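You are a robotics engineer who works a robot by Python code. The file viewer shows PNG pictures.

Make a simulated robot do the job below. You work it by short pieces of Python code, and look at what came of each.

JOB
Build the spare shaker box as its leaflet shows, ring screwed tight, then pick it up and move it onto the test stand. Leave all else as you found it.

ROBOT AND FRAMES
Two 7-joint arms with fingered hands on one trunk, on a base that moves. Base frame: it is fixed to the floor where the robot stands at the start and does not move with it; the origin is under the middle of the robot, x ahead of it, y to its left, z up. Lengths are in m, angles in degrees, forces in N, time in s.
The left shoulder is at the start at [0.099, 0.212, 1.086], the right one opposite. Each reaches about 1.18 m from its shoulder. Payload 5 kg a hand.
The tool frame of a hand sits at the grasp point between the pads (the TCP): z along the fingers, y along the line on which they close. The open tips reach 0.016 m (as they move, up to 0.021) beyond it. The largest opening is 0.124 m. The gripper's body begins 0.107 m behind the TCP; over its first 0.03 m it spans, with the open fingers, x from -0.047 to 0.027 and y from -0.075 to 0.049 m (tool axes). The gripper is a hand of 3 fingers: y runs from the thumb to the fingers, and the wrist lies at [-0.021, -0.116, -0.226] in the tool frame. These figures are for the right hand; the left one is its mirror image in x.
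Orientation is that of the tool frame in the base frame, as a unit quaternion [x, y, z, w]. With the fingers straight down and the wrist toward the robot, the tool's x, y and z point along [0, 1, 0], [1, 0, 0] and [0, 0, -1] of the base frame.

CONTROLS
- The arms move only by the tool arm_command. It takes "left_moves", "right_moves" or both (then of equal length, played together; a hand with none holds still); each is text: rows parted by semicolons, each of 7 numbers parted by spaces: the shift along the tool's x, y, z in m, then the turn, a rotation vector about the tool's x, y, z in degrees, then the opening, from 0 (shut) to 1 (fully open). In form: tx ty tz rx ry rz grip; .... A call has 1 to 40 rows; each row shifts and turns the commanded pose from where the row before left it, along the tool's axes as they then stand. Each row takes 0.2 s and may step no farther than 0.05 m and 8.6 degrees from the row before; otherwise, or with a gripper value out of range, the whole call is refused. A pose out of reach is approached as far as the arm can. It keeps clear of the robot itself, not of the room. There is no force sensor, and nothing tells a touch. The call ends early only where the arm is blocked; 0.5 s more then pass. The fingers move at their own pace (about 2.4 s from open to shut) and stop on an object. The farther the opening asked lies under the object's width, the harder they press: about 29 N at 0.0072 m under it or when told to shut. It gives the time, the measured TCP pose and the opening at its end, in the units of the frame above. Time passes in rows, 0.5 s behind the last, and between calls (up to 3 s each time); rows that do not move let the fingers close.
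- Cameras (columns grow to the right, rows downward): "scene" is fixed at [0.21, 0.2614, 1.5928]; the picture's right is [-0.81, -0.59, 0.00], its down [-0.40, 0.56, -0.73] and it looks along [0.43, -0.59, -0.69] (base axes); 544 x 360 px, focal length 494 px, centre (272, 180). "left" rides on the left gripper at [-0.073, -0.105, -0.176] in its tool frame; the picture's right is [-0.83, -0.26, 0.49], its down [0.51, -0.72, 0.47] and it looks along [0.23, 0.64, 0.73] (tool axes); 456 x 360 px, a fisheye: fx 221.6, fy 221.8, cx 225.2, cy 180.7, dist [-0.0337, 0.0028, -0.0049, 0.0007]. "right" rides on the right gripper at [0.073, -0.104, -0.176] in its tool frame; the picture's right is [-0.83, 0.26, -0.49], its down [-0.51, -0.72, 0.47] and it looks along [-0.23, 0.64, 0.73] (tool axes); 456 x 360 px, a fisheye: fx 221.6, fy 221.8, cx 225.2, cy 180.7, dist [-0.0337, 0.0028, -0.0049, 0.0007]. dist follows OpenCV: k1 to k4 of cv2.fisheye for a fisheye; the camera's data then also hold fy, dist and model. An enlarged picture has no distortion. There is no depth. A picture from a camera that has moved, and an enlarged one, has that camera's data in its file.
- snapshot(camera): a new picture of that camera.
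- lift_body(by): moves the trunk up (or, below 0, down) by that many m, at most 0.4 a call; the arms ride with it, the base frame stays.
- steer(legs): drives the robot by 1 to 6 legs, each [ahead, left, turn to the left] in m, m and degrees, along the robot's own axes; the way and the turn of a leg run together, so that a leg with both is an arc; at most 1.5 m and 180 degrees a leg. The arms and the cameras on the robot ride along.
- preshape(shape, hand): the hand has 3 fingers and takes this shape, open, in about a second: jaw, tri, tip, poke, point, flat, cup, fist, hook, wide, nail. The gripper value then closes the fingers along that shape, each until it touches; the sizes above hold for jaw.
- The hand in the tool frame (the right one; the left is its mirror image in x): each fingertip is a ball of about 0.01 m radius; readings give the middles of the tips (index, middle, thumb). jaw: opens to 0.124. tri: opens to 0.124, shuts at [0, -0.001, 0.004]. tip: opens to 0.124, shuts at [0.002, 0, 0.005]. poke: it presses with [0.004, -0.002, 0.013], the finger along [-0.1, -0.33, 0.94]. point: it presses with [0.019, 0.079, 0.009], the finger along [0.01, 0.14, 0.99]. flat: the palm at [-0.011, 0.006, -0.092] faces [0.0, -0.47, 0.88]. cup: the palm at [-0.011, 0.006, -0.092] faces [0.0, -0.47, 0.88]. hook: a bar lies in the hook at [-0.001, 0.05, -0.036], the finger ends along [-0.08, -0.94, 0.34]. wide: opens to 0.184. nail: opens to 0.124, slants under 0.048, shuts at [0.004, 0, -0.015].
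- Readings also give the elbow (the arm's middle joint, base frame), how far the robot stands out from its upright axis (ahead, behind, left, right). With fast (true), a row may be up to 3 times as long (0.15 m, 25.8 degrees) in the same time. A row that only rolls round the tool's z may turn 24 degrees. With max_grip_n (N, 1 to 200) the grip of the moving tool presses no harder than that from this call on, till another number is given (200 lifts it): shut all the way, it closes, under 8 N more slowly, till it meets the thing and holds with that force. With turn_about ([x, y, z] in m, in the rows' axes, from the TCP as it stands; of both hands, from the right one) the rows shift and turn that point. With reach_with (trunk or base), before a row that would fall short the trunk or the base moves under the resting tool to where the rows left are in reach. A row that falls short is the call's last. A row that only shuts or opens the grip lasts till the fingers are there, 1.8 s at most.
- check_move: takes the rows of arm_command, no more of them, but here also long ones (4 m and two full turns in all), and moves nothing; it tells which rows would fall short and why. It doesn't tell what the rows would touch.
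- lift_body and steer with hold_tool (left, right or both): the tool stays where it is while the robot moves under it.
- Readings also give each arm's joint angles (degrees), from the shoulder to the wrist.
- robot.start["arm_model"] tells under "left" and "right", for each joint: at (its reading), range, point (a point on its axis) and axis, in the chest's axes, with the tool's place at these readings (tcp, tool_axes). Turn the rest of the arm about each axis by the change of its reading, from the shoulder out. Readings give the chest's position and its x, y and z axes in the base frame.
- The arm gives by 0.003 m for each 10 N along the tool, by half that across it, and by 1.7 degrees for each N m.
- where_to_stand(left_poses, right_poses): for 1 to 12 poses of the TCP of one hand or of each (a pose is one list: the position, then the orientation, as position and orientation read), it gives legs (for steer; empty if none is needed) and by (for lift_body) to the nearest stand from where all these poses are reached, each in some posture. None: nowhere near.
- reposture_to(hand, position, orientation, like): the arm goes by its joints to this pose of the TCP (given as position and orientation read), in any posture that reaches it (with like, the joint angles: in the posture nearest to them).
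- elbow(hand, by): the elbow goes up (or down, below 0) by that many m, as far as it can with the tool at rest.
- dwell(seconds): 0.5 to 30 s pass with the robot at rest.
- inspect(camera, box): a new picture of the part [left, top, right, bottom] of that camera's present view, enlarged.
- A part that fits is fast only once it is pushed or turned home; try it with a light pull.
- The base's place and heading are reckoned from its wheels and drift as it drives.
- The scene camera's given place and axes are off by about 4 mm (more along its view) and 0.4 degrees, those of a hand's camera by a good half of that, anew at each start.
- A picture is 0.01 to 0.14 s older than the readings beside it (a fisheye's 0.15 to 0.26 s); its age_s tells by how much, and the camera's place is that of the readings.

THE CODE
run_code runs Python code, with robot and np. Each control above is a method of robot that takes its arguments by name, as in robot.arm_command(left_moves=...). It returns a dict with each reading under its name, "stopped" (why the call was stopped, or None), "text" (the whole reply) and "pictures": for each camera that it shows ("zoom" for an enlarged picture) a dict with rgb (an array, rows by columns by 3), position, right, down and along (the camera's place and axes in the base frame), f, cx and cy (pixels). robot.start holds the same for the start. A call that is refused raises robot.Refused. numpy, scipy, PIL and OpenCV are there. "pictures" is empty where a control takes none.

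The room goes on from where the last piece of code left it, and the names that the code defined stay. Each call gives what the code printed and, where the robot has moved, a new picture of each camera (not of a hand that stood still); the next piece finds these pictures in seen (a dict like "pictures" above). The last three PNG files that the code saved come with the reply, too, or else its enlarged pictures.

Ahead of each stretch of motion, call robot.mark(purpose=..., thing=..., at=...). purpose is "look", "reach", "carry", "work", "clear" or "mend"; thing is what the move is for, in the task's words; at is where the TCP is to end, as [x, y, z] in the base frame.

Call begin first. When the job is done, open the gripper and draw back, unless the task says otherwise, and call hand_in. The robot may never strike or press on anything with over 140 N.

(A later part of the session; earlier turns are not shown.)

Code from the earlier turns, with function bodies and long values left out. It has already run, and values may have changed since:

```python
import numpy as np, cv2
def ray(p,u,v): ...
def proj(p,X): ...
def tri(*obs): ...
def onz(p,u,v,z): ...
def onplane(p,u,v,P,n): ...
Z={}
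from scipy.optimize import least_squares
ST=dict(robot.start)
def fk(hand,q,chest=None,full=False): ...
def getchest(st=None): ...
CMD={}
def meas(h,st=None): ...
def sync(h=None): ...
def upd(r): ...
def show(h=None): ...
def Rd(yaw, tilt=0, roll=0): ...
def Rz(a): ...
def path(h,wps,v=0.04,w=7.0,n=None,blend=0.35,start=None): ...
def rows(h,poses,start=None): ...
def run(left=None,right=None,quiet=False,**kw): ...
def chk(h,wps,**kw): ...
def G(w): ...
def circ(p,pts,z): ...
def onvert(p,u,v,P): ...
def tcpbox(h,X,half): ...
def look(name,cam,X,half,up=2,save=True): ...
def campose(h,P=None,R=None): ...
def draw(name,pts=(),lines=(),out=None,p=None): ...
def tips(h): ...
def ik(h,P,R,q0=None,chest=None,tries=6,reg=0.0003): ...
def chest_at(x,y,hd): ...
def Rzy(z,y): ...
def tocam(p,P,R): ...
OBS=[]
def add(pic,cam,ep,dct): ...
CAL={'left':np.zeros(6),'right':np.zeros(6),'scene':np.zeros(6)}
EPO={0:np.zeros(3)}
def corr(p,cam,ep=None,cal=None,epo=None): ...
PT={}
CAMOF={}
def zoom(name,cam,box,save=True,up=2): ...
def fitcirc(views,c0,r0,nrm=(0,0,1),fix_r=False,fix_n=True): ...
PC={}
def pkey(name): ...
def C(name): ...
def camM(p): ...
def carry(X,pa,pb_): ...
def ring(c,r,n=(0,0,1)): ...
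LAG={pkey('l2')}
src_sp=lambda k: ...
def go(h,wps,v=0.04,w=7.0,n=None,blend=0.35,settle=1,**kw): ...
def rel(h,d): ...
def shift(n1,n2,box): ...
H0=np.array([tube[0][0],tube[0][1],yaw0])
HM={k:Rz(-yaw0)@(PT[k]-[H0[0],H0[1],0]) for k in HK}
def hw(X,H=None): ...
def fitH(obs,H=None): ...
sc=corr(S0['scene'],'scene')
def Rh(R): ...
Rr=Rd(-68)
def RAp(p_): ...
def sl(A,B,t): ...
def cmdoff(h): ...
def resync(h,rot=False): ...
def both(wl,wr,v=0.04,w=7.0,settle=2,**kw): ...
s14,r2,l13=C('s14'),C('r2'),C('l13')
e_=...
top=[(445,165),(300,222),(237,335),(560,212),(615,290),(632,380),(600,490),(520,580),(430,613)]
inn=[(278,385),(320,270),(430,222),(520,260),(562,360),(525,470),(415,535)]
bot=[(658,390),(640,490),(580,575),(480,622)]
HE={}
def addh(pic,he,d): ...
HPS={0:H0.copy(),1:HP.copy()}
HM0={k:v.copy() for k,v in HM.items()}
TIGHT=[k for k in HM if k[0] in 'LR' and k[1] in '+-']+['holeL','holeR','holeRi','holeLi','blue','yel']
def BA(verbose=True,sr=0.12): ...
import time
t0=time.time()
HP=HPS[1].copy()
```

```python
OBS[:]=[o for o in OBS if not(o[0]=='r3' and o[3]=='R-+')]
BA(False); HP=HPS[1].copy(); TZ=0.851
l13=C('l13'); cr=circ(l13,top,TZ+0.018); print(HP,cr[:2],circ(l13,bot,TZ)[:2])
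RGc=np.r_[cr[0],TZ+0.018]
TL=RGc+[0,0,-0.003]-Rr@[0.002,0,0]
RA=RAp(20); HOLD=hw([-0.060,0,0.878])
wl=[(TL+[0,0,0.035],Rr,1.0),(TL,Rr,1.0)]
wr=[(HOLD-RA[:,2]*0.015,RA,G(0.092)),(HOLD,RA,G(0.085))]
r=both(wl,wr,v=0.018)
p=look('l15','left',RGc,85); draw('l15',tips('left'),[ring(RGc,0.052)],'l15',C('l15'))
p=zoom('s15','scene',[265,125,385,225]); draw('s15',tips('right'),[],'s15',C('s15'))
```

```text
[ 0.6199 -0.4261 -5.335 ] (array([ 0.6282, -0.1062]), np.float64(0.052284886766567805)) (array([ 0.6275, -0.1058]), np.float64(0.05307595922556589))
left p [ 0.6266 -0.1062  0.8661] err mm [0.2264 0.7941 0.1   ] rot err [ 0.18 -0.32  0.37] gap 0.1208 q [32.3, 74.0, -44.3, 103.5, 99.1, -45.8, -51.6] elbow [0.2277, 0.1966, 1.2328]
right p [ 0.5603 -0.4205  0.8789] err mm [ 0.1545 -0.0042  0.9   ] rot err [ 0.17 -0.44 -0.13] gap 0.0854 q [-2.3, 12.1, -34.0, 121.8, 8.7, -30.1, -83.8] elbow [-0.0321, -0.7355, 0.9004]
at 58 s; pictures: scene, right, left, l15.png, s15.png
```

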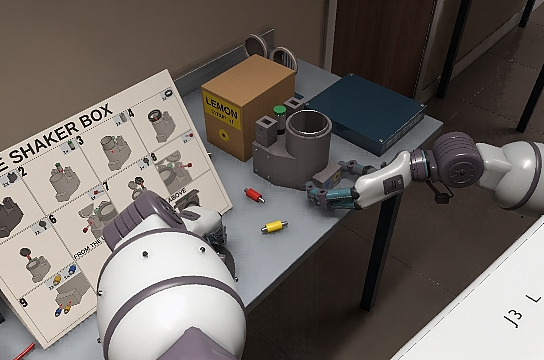

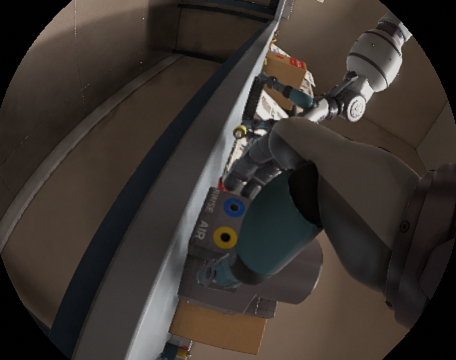

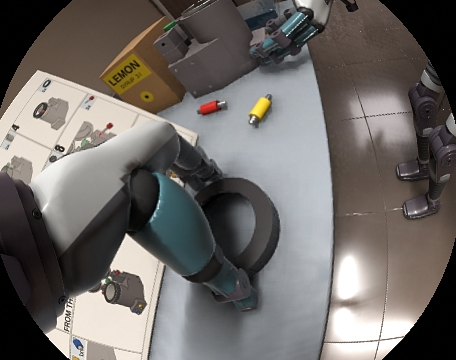

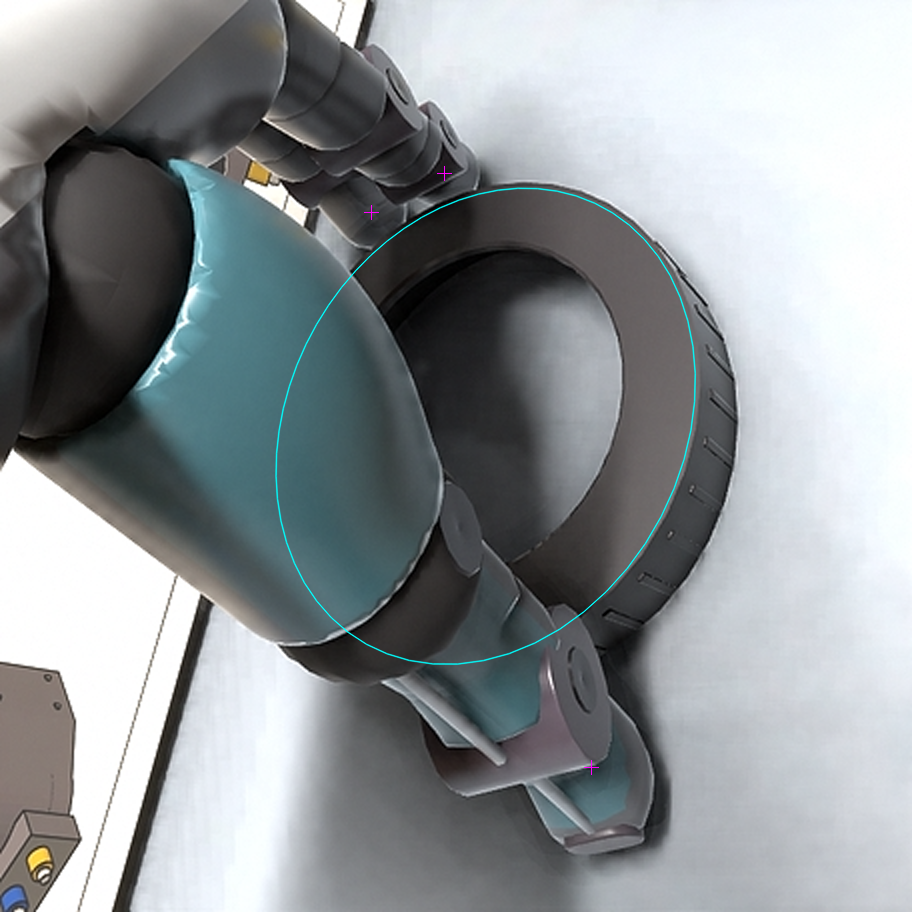

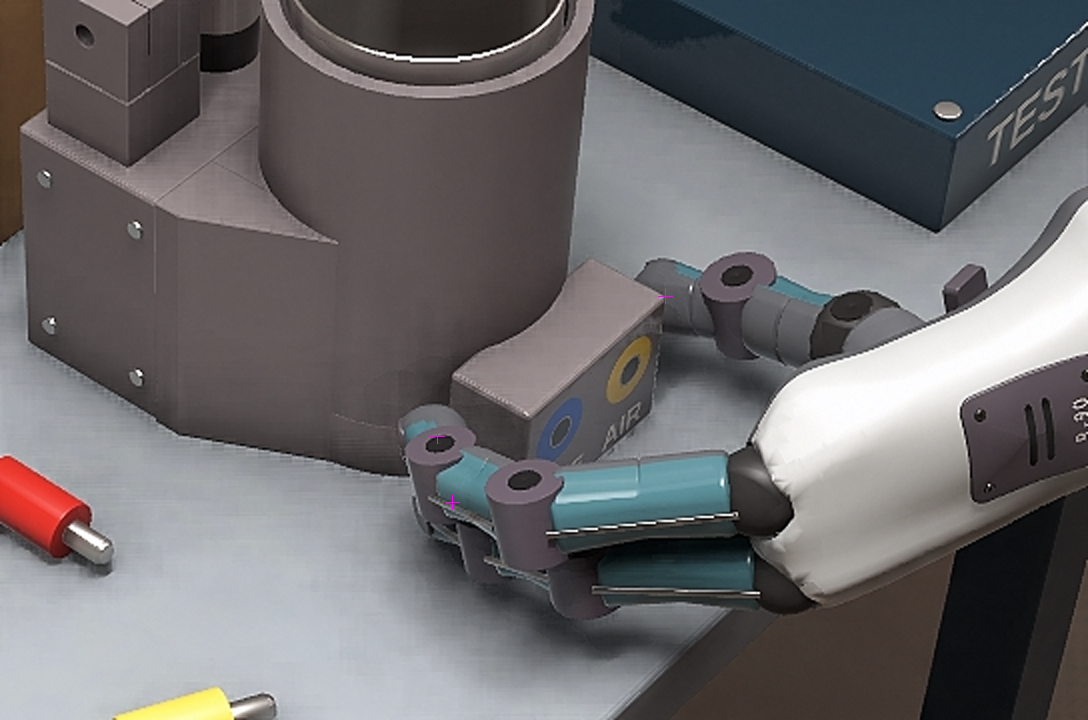

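```python
cl,cr_=CMD['left'],CMD['right']
r=run(left=[(cl['p'],cl['R'],0.0)]*3,right=[(cr_['p'],cr_['R'],0.0)]*3,max_grip_n=22)
print(ST['left_fingertips'],ST['right_fingertips'])
p=look('l16','left',RGc,85); draw('l16',tips('left'),[ring(RGc,0.052)],'l16',C('l16'))
p=zoom('s16','scene',[235,95,375,215]); 
print(shift('s14','s16',(235,110,385,320)),shift('s14','s16',(440,200,700,280)))
```

```text
left p [ 0.6268 -0.1061  0.8666] err mm [0.4264 0.8941 0.6   ] rot err [ 0.18 -0.32  0.37] gap 0.1081 q [32.3, 74.1, -44.3, 103.5, 99.1, -45.8, -51.7] elbow [0.2274, 0.2, 1.2303]
right p [ 0.5604 -0.4201  0.8788] err mm [0.2545 0.3958 0.8   ] rot err [ 0.17 -0.44 -0.13] gap 0.0609 q [-2.3, 12.0, -34.1, 121.8, 8.6, -30.2, -83.8] elbow [-0.0322, -0.7343, 0.8988]
[[-0.0076, 0.0581, 0.0075], [0.0156, 0.0539, 0.0057], [-0.0006, -0.0606, 0.0052]] [[0.0082, 0.0392, 0.0057], [-0.0161, 0.0388, 0.0055], [0.0002, -0.0427, 0.0036]]
(array([0.6 , 0.14]), 0.983) (array([ 0.82, -0.23]), 0.96)
at 60 s; pictures: scene, right, left, l16.png, s16.png
```

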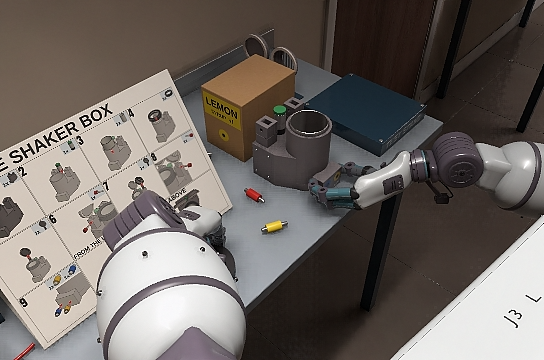

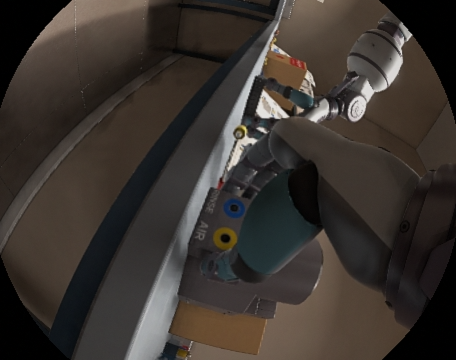

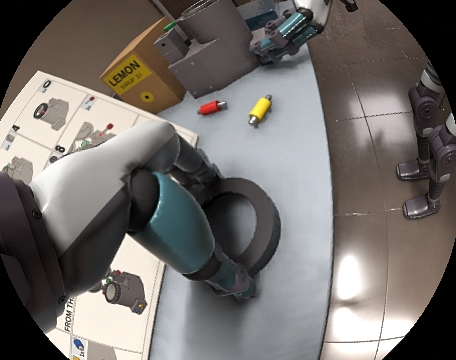

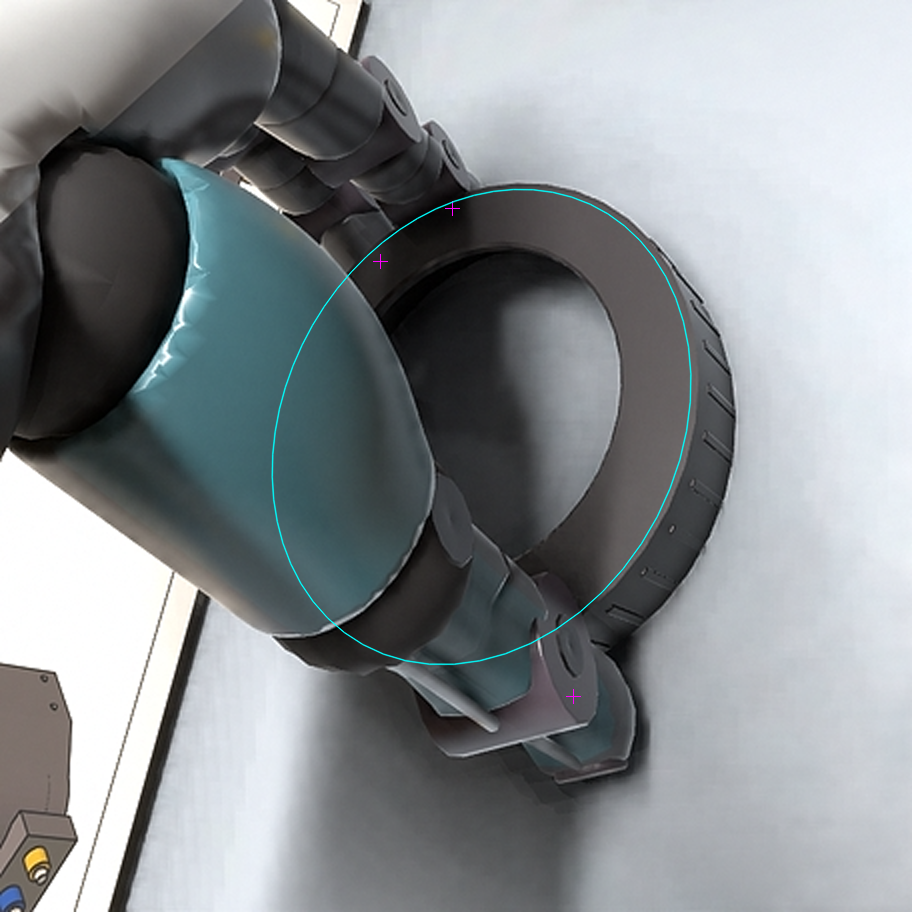

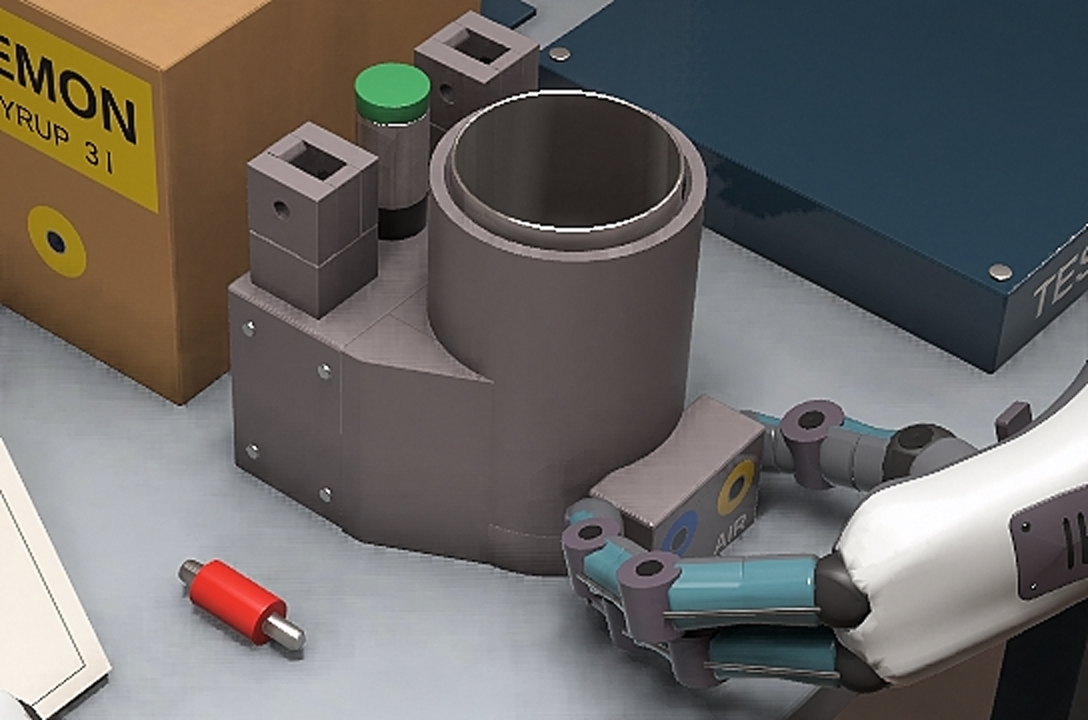

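```python
l16=C('l16')
top16=[(520,184),(620,215),(680,290),(700,385),(680,500),(630,575),(590,615),(400,225)]
inn16=[(510,242),(590,275),(622,375),(595,470),(520,557),(410,290)]
cr=circ(l16,top16,TZ+0.018); print(cr,circ(l16,inn16,TZ+0.018))
RGT=CMD['left']['R'].T@(np.r_[cr[0],TZ+0.018]-CMD['left']['p']); print(RGT)
robot.mark(purpose='carry',thing='ring onto the tube of the shaker box',at=[0.62,-0.426,1.008])
Rs_=Rd(-58); T=np.r_[HP[:2],1.024]-Rs_@RGT
r=go('left',[(rel('left',[-0.005,-0.01,0.13]),None,None),(T+[0,0.09,0.03],Rd(-61),None),(T,Rs_,None)],v=0.035,settle=2)
print(resync('left'),ST['left_fingertips'])
p=look('l17','left',np.r_[HP[:2],1.0],80)
p=look('s17','scene',np.r_[HP[:2],1.0],45)
p=look('r4','right',np.r_[HP[:2],1.0],60)
```

```text
(array([ 0.6278, -0.1059]), np.float64(0.05345912430494064), array([ 0.0001, -0.0002, -0.0002,  0.    ,  0.0007, -0.0002, -0.0003,  0.0001])) (array([ 0.625 , -0.1072]), np.float64(0.03542658446456932), array([ 0.0009,  0.0006, -0.0008, -0.0011,  0.0012, -0.0009]))
[ 0.0018 -0.0005 -0.003 ]
left p [ 0.62  -0.429  1.021] err mm [ 1.3621 -1.5685  0.    ] rot err [ 0.25 -0.05 -0.06] gap 0.1073 q [53.9, 47.8, -50.6, 123.3, 59.5, -70.2, 9.7] elbow [0.3849, 0.0661, 1.1359]
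[ 0.8 -0.1 -0.5] [[-0.0086, 0.0579, 0.0076], [0.0156, 0.0539, 0.0057], [0.0008, -0.0614, 0.005]]
at 64 s; pictures: scene, left, l17.png, s17.png, r4.png
```

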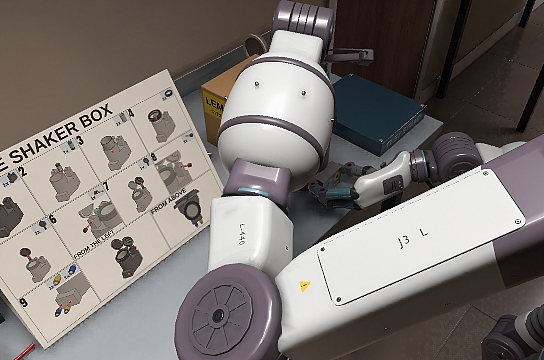

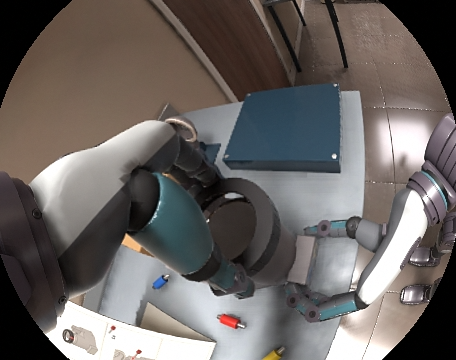

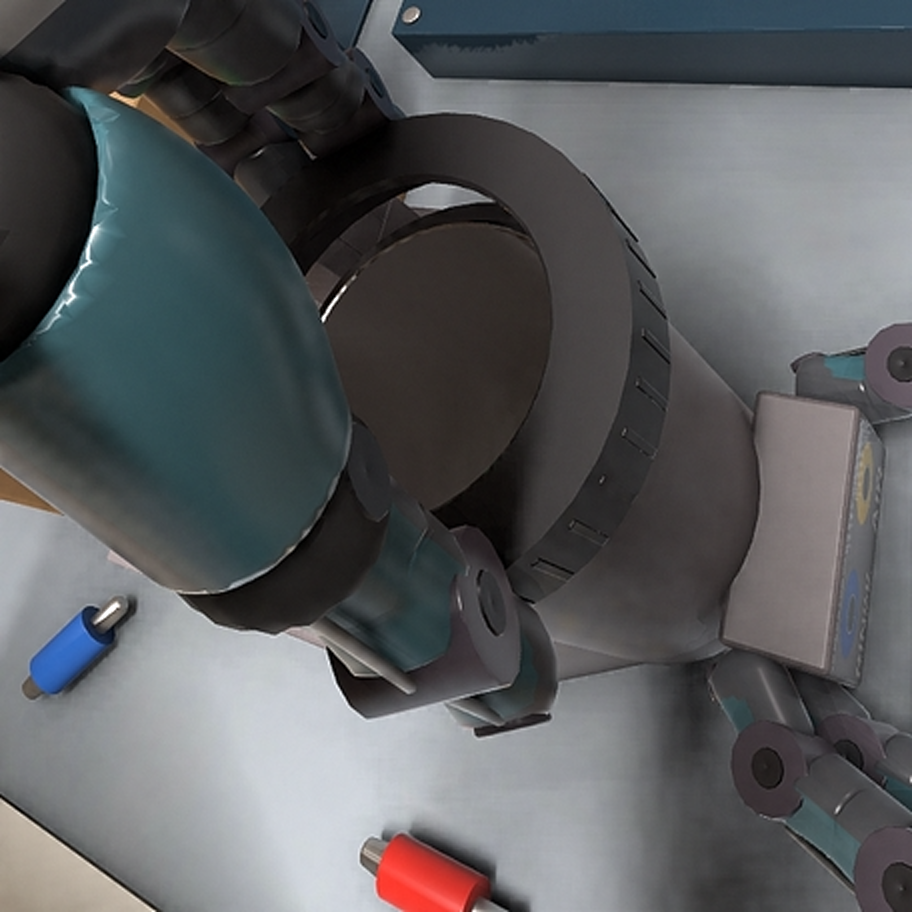

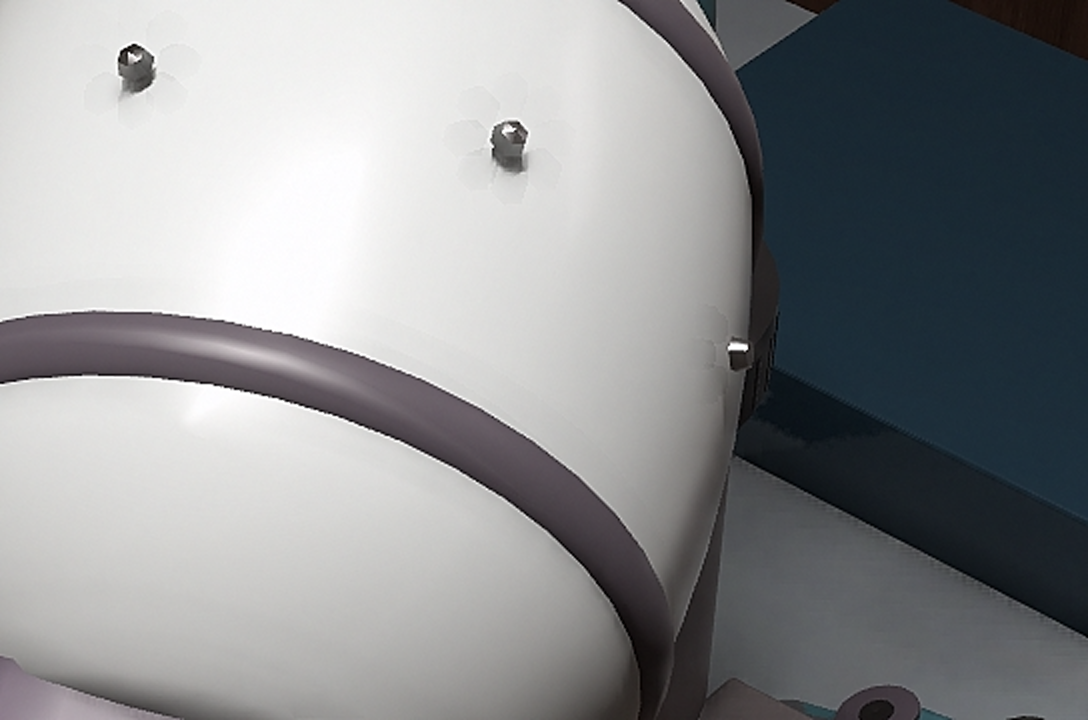

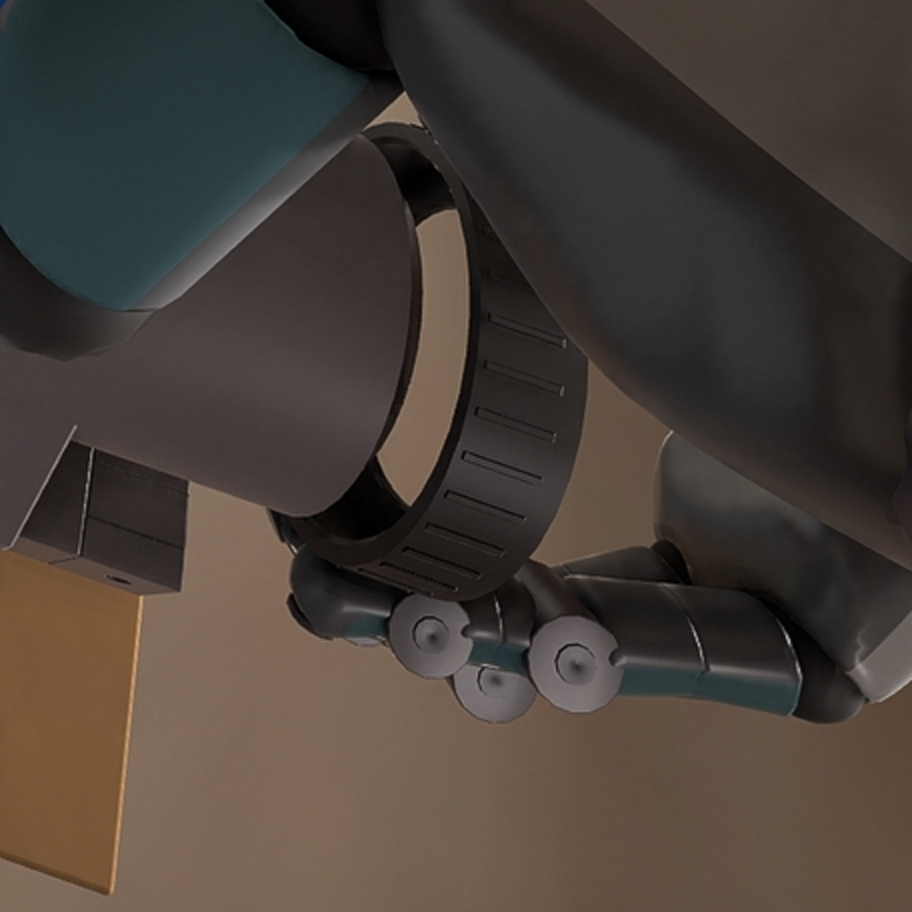

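```python
def W(k): return hw(HM[k]) if k in HM else PT[k]
def pnp(name,d,sp=0.9,sr=0.12):
    cam,ep=CAMOF[name]; X=np.array([W(k) for k in d]); uv=np.array(list(d.values()),float)
    def f_(x):
        c2=dict(CAL); c2[cam]=CAL[cam]+x
        return np.r_[(np.atleast_2d(proj(corr(Z[name],cam,ep,c2),X))-uv).ravel()/1.3,x/([sp]*3+[sr]*3)]
    s_=least_squares(f_,np.zeros(6)); PC[pkey(name)]=s_.x; print(name,s_.x.round(2),(s_.fun[:-6]*1.3).round(1)); return C(name)
l17=pnp('l17',{'yel':(864,486),'blue':(852,612),'scr1':(411,15),'blk top+':(833,670),'blk top-':(860,405)})
r4=pnp('r4',{'holeR':(118,579),'R--':(181,591),'boxR':(114,893)})
top17=[(450,113),(550,145),(610,215),(632,330),(605,445),(555,520),(515,562),(330,152)]
ft=fitcirc([(l17,top17),(r4,[(588,380),(576,460),(545,535),(500,586)])],np.r_[HP[:2],1.024],0.0522,fix_r=True,fix_n=False)
fb=fitcirc([(l17,[(671,350),(655,450),(600,545),(540,598)]),(r4,[(470,195),(481,300),(466,420),(425,515),(370,563),(320,556),(400,122),(440,145)])],np.r_[HP[:2],1.006],0.0522,fix_r=True,fix_n=False)
tt=fitcirc([(r4,[(362,137),(400,190),(412,270),(395,395),(360,475),(310,515)])],np.r_[HP[:2],0.9923],0.046,fix_r=True)
print(ft,fb,tt,HP,sep='\n')
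draw('r4',[],[ring(np.r_[HP[:2],0.9923],0.046),ring(fb[0],0.0522,fb[2]),ring(ft[0],0.0522,ft[2])],'o1',r4)
draw('l17',[],[ring(np.r_[HP[:2],0.9995],0.038),ring(fb[0],0.0522,fb[2]),ring(ft[0],0.0522,ft[2])],'o2',l17)
```

```text
l17 [-0.33  0.78 -0.4   0.02  0.13  0.19] [ 2.9 -4.6  0.2  0.1  1.  -0.3 -4.8  1.8  1.4  3.1]
r4 [-0.62 -0.21 -0.01  0.01 -0.07  0.15] [ 1.7  0.3  0.4 -0.8 -2.5  0.4]
(array([ 0.6186, -0.4263,  1.0255]), np.float64(0.0521991248273089), array([0.028 , 0.0054, 0.9996]), array([-1.4, -2.7, -0. ,  1.1,  1.6, -1.7, -0.7, -0.9, -0.6, -0.2,  0.5,  2.4]))
(array([ 0.6185, -0.4264,  1.0045]), np.float64(0.05220115515347341), array([-0.0061, -0.0172,  0.9998]), array([ 0.1, -0.4, -0.5,  0.5,  2.1, -1.7, -0.2,  0.5,  0.4,  0.9,  1.5, -0.4]))
(array([ 0.6212, -0.4257,  0.9939]), np.float64(0.04600000000000163), array([-0.,  0.,  1.]), array([-0. ,  0.1,  0. , -0.3,  0.3, -0.1]))
[ 0.6199 -0.4261 -5.335 ]
at 64 s; pictures: o1.png, o2.png
```

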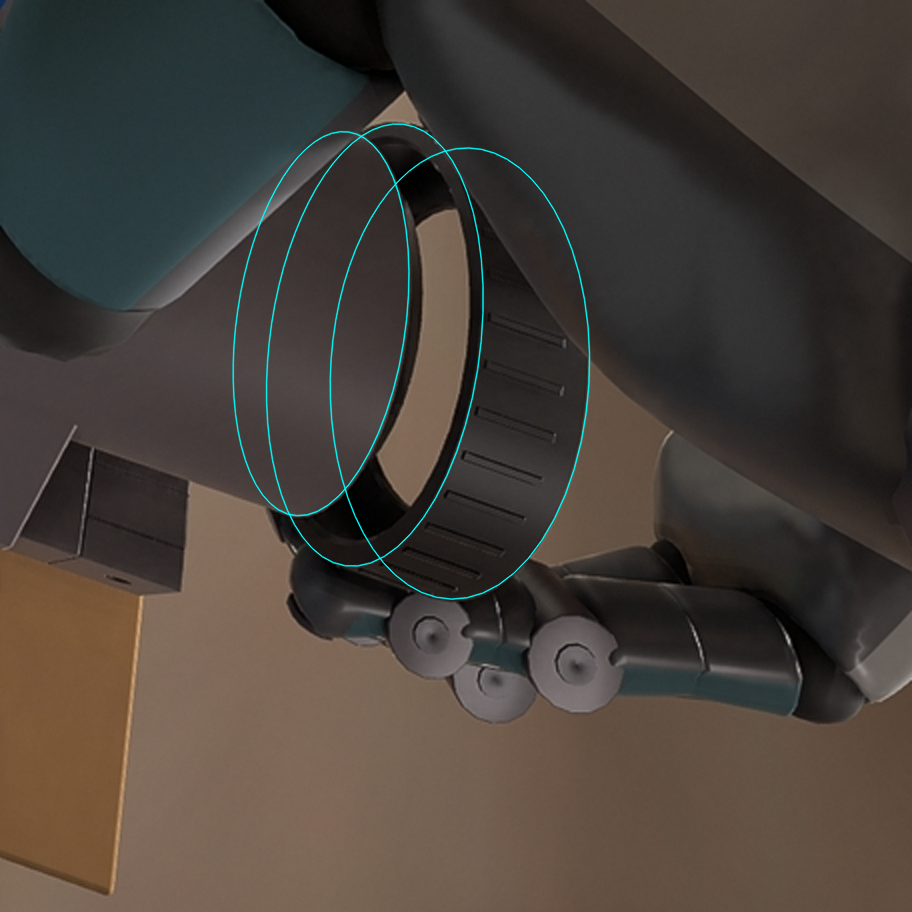

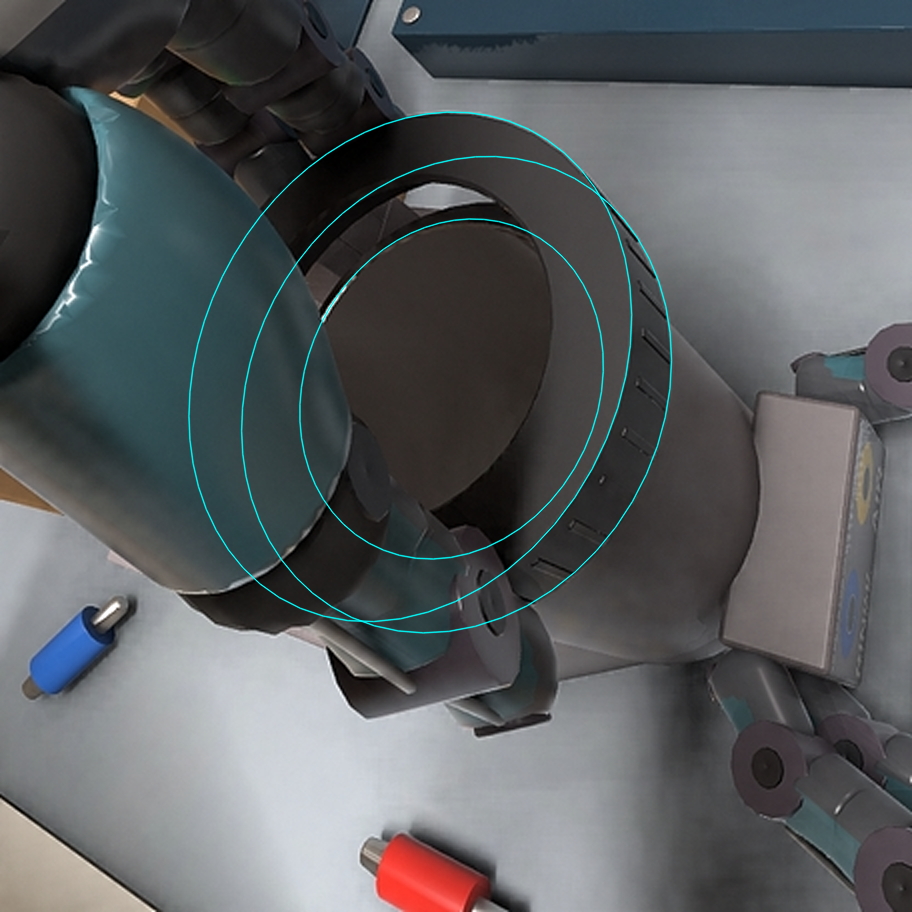

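```python
r=go('left',[(rel('left',[0.0015,0.0003,-0.005]),None,None),(rel('left',[0.0015,0.0003,-0.017]),None,None)],v=0.004,settle=2)
RB=[int(round(x)) for x in proj(campose('right'),np.r_[HP[:2],1.0])[[0,1,0,1]]+[-60,-60,60,60]]
p=look('r5','right',np.r_[HP[:2],1.0],60); print(ST['left_fingertips'])
PC[pkey('r5')]=PC[pkey('r4')]
def rdraw(name,zb,out=None):
    Z[name]['position']=Z['r4']['position']
    draw(name,[hw(HM['holeR'])],[ring(np.r_[HP[:2],zb],0.0522),ring(np.r_[HP[:2],zb+0.022],0.0522)],out or name,C(name))
print(Z['r5']['cx'],Z['r4']['cx'],Z['r5']['position'],Z['r4']['position'])
rdraw('r5',1.0045-0.017)
```

```text
left p [ 0.6209 -0.4273  1.004 ] err mm [-0.048  -0.025   0.4556] rot err [ 0.14 -0.08 -0.2 ] gap 0.1073 q [52.7, 47.8, -51.1, 122.5, 58.4, -68.8, 8.9] elbow [0.377, 0.0628, 1.1265]
[[-0.0086, 0.0579, 0.0076], [0.0156, 0.0539, 0.0057], [-0.0009, -0.0609, 0.0055]]
-81.1 -81.1 [ 0.3603 -0.5059  0.869 ] [ 0.3603 -0.5059  0.869 ]
at 66 s; pictures: scene, left, r5.png
```

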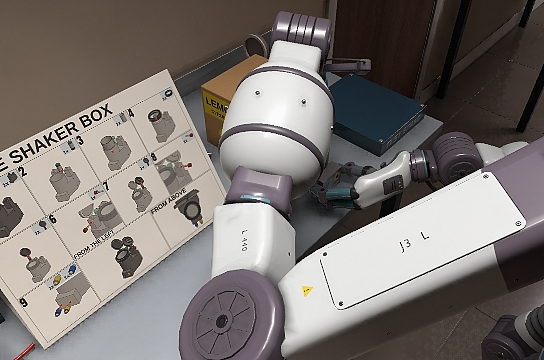

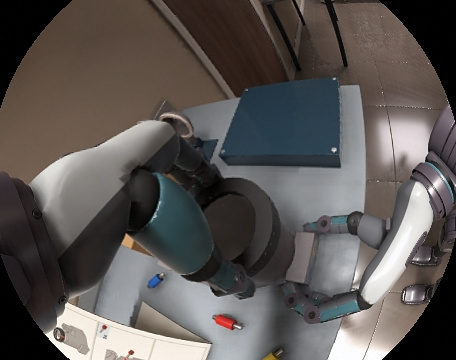

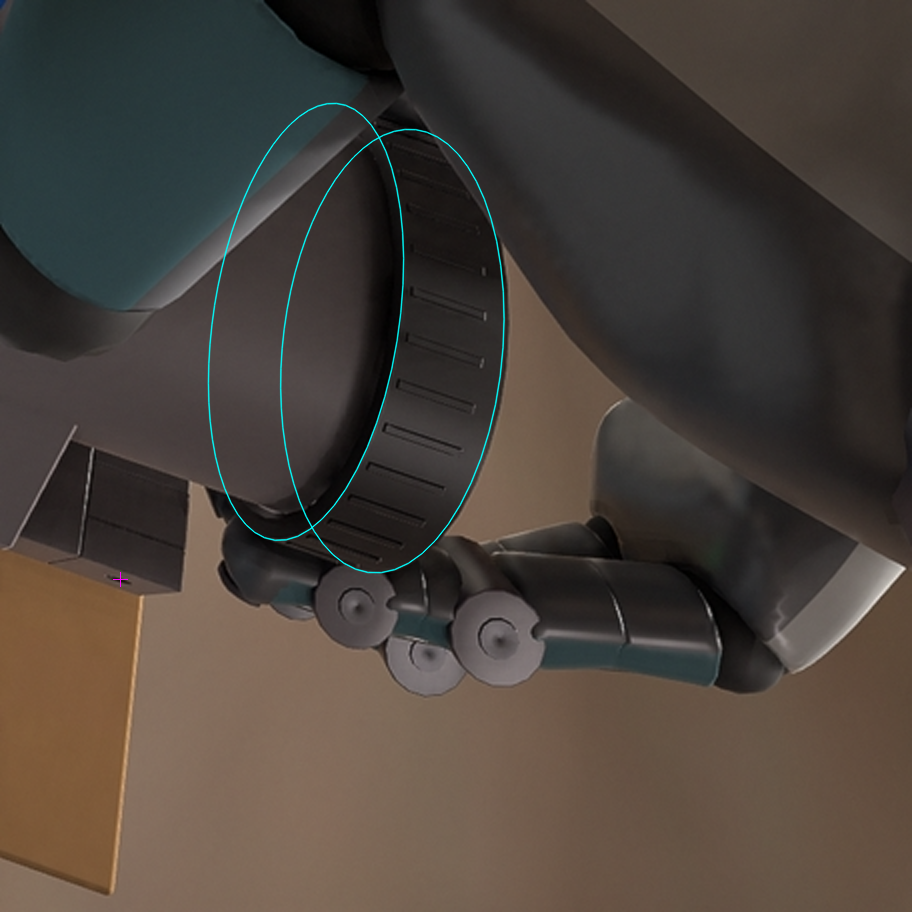

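```python
robot.mark(purpose='work',thing='ring: screw it tight on the tube',at=[0.62,-0.426,1.0])
r=go('left',[(rel('left',[0,0,-0.003]),None,None)],n=2,settle=1)
p=look('r6','right',np.r_[HP[:2],1.0],60); print(ST['left_fingertips'])
print(shift('r5','r6',(400,280,500,470)),shift('r5','r6',(80,450,200,600)),shift('r5','r6',(455,590,545,690)))
rdraw('r6',1.0045-0.020)
```

```text
left p [ 0.6218 -0.4267  1.001 ] err mm [0.852  0.575  0.4556] rot err [ 0.06 -0.22 -0.2 ] gap 0.1073 q [52.5, 47.8, -51.2, 122.5, 58.2, -68.6, 8.8] elbow [0.377, 0.0638, 1.1251]
[[-0.0086, 0.0579, 0.0076], [0.0156, 0.0539, 0.0057], [-0.0009, -0.0609, 0.0055]]
(array([-10.75,  -2.46]), 0.98) (array([-0.12, -0.04]), 0.996) (array([-6.84, -1.57]), 0.984)
at 66 s; pictures: scene, r6.png
```

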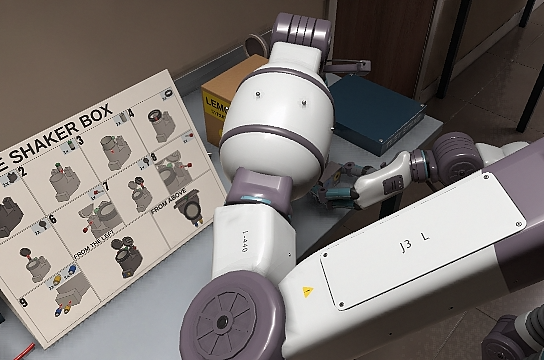

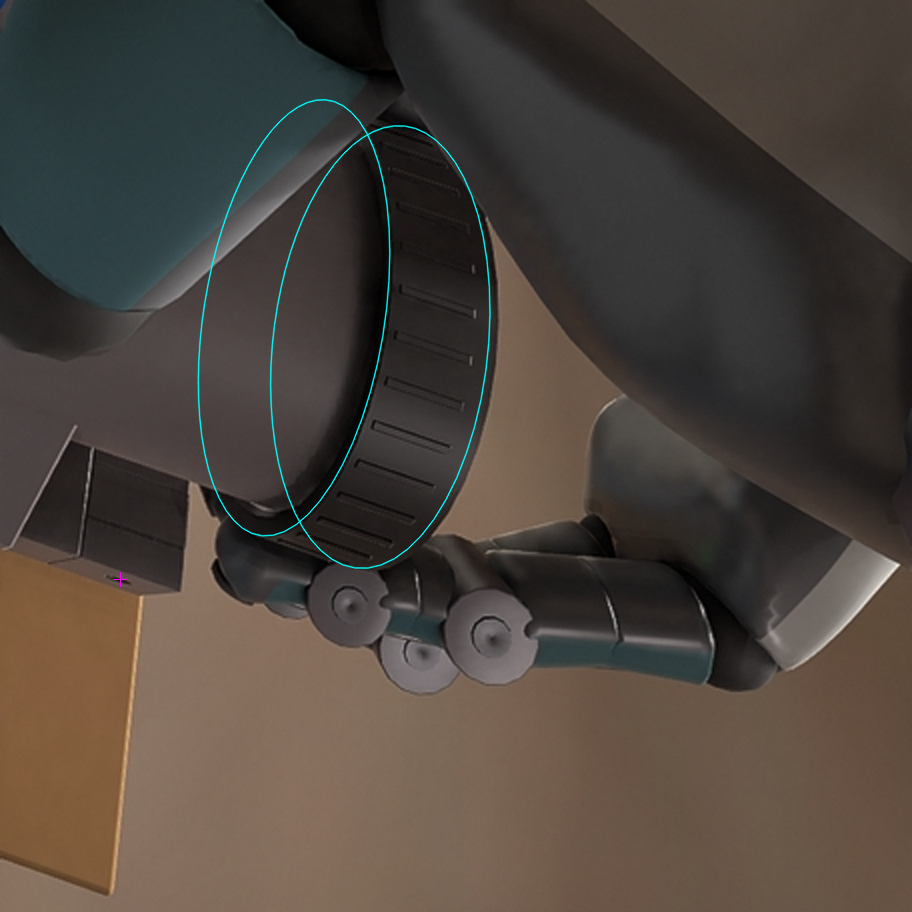

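```python
def toolpose(name):
    # pose of the tool that the corrected picture implies
    cam,_=CAMOF[name]; p=C(name); ref=corr(campose(cam,np.zeros(3),np.eye(3)),cam)
    R=camM(p)@camM(ref).T; return p['position']-R@ref['position'],R
Pt,Rt=toolpose('l17'); RGT=Rt.T@(0.5*(ft[0]+fb[0])-Pt); print(RGT,Pt)
def arc(h,y0,y1,dz=0,g=None,step=8.0,piv=None,ease=True,start=None):
    c=start or CMD[h]; cen=c['p']+c['R']@(RGT if piv is None else piv)
    n=int(np.ceil(abs(y1-y0)/step)); out=[]
    for i in range(1,n+1):
        a=(y1-y0)*i/n; Q=Rz(a)
        out.append((cen+Q@(c['p']-cen)+[0,0,dz*i/n],Q@c['R'],c['g'] if g is None else g))
    return out
ps=arc('left',-58,-130,dz=-0.001)
r=run(left=ps+[ps[-1]]); show('right'); print(ST['left_fingertips'])
p=look('r7','right',np.r_[HP[:2],1.0],60)
print(shift('r6','r7',(80,450,200,600)))
rdraw('r7',1.0045-0.020)
p=look('l18','left',np.r_[HP[:2],1.0],80)
p=look('s18','scene',np.r_[HP[:2],0.98],45)
```

```text
[-0.0017 -0.0016  0.0053] [ 0.6209 -0.4268  1.0203]
left p [ 0.6188 -0.4288  1.0003] err mm [-0.1625  0.3931  0.7556] rot err [-0.11  0.04 -0.13] gap 0.1065 q [63.9, 38.8, -57.0, 101.5, 98.9, -89.5, -68.5] elbow [0.4498, -0.0019, 1.1466]
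right p [ 0.5593 -0.4204  0.8793] err mm [-0.8455  0.0958  1.3   ] rot err [ 0.17 -0.44 -0.13] gap 0.0606 q [-2.3, 12.0, -34.0, 121.9, 8.5, -30.2, -83.8] elbow [-0.0355, -0.7342, 0.8963]
[[-0.0079, 0.058, 0.0074], [0.0156, 0.0539, 0.0057], [-0.0001, -0.062, 0.0044]]
(array([6.61, 2.37]), 0.94)
at 69 s; pictures: scene, left, r7.png, l18.png, s18.png
```

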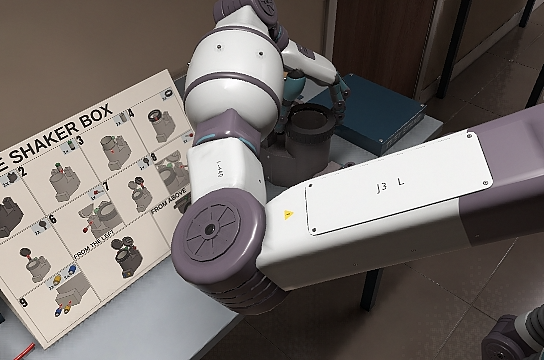

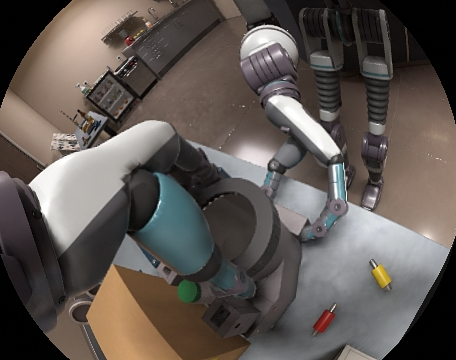

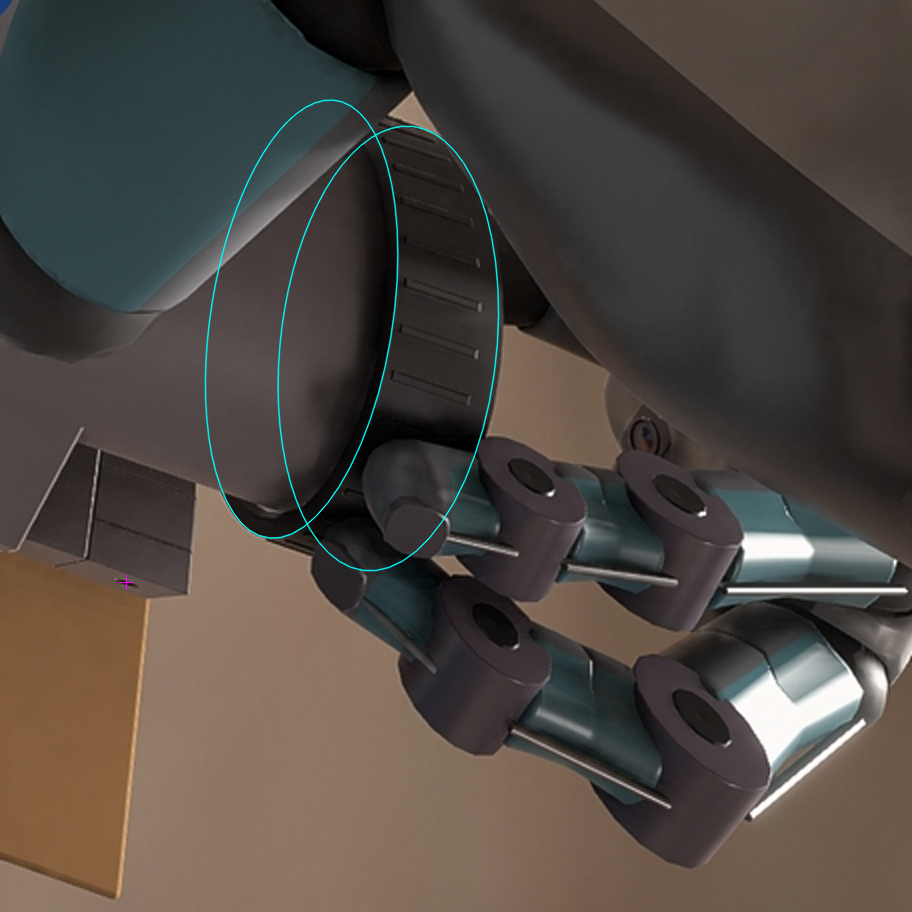

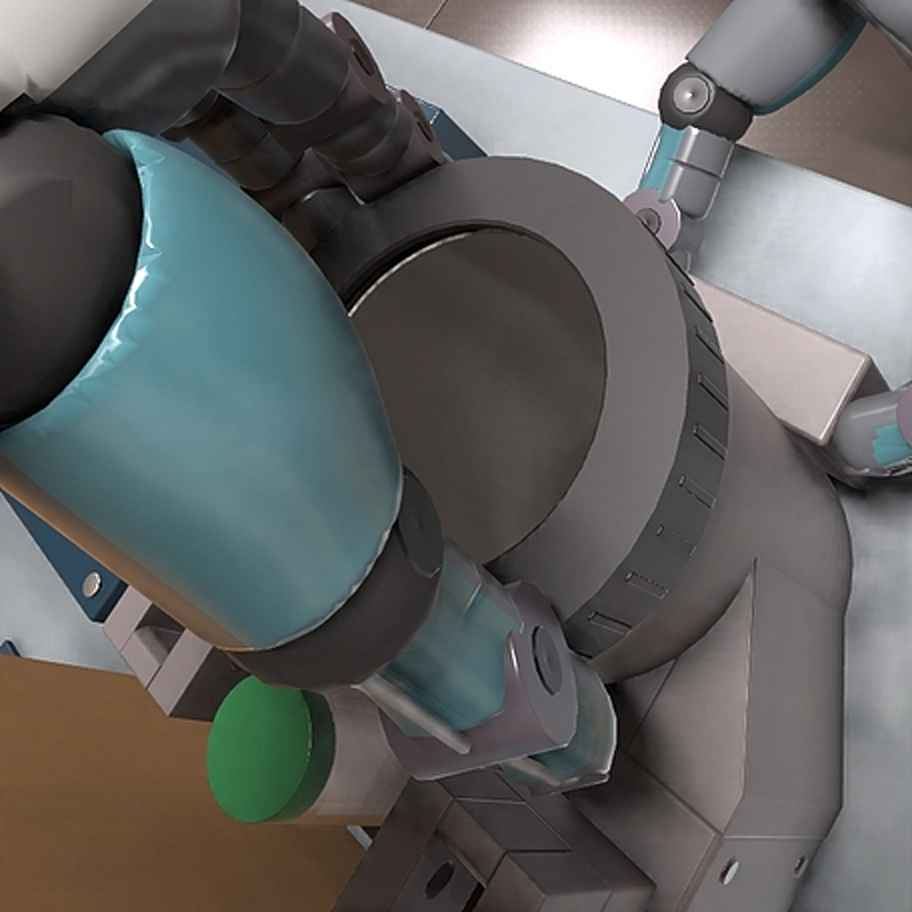

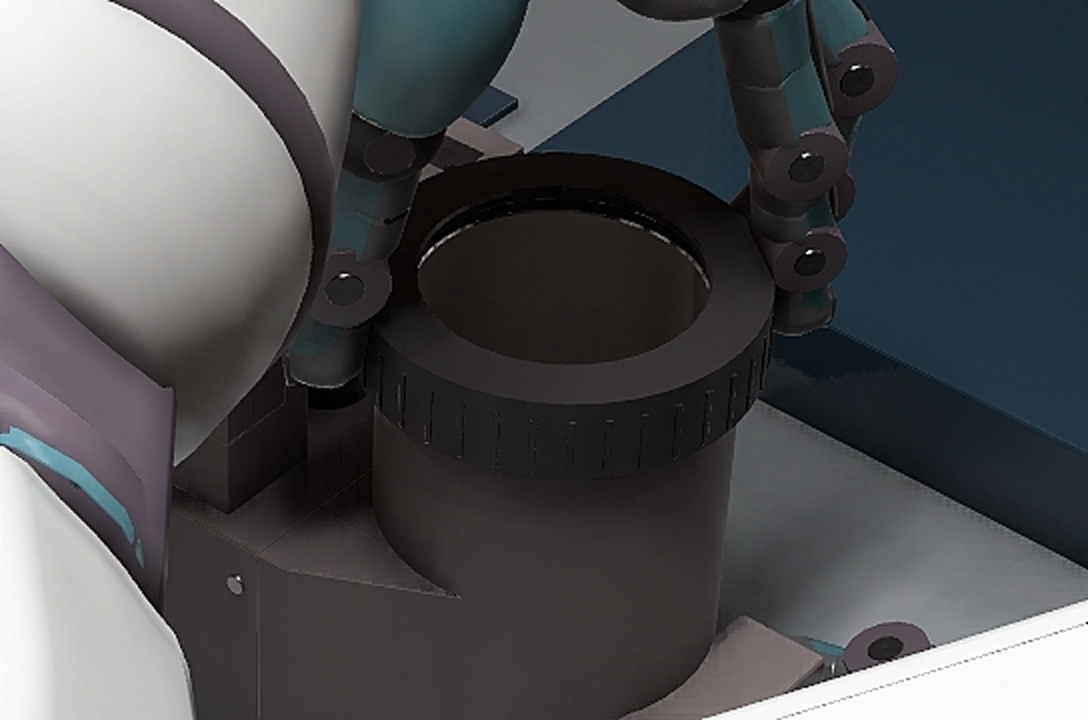

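```python
def ringz(name):
    # height of the ring from its knurl ends / outline against the socket in the right camera
    p=look(name,'right',np.r_[HP[:2],1.0],60); return p
def back(y0,y1,z):
    c=CMD['left']; cen=c['p']+c['R']@RGT; ps=[(c['p'],c['R'],1.0)]
    st=dict(p=c['p'],R=c['R'],g=1.0)
    return ps+arc('left',y0,y1,dz=z-c['p'][2],start=st,step=8.5)
ps=back(-130,-58,1.0055)
r=run(left=ps+[ps[-1]]); print(ST['left_fingertips'])
p=ringz('r8'); print(shift('r6','r8',(80,450,170,600)),shift('r7','r8',(400,280,500,410)),shift('r7','r8',(80,450,170,600)))
rdraw('r8',1.0045-0.020)
p=look('l19','left',np.r_[HP[:2],1.0],80)
```

```text
left p [ 0.621 -0.427  1.006] err mm [0.052 0.275 0.5  ] rot err [-0.05 -0.25  0.27] gap 0.1153 q [54.5, 48.7, -53.1, 122.9, 58.6, -67.7, 10.3] elbow [0.3845, 0.0674, 1.1388]
[[-0.009, 0.0714, 0.0039], [0.0163, 0.072, 0.0059], [-0.0004, -0.0716, 0.0023]]
(array([7.74, 3.55]), 0.955) (array([ 1.87, -1.32]), 0.801) (array([0.96, 1.13]), 0.916)
at 77 s; pictures: scene, left, r8.png, l19.png
```

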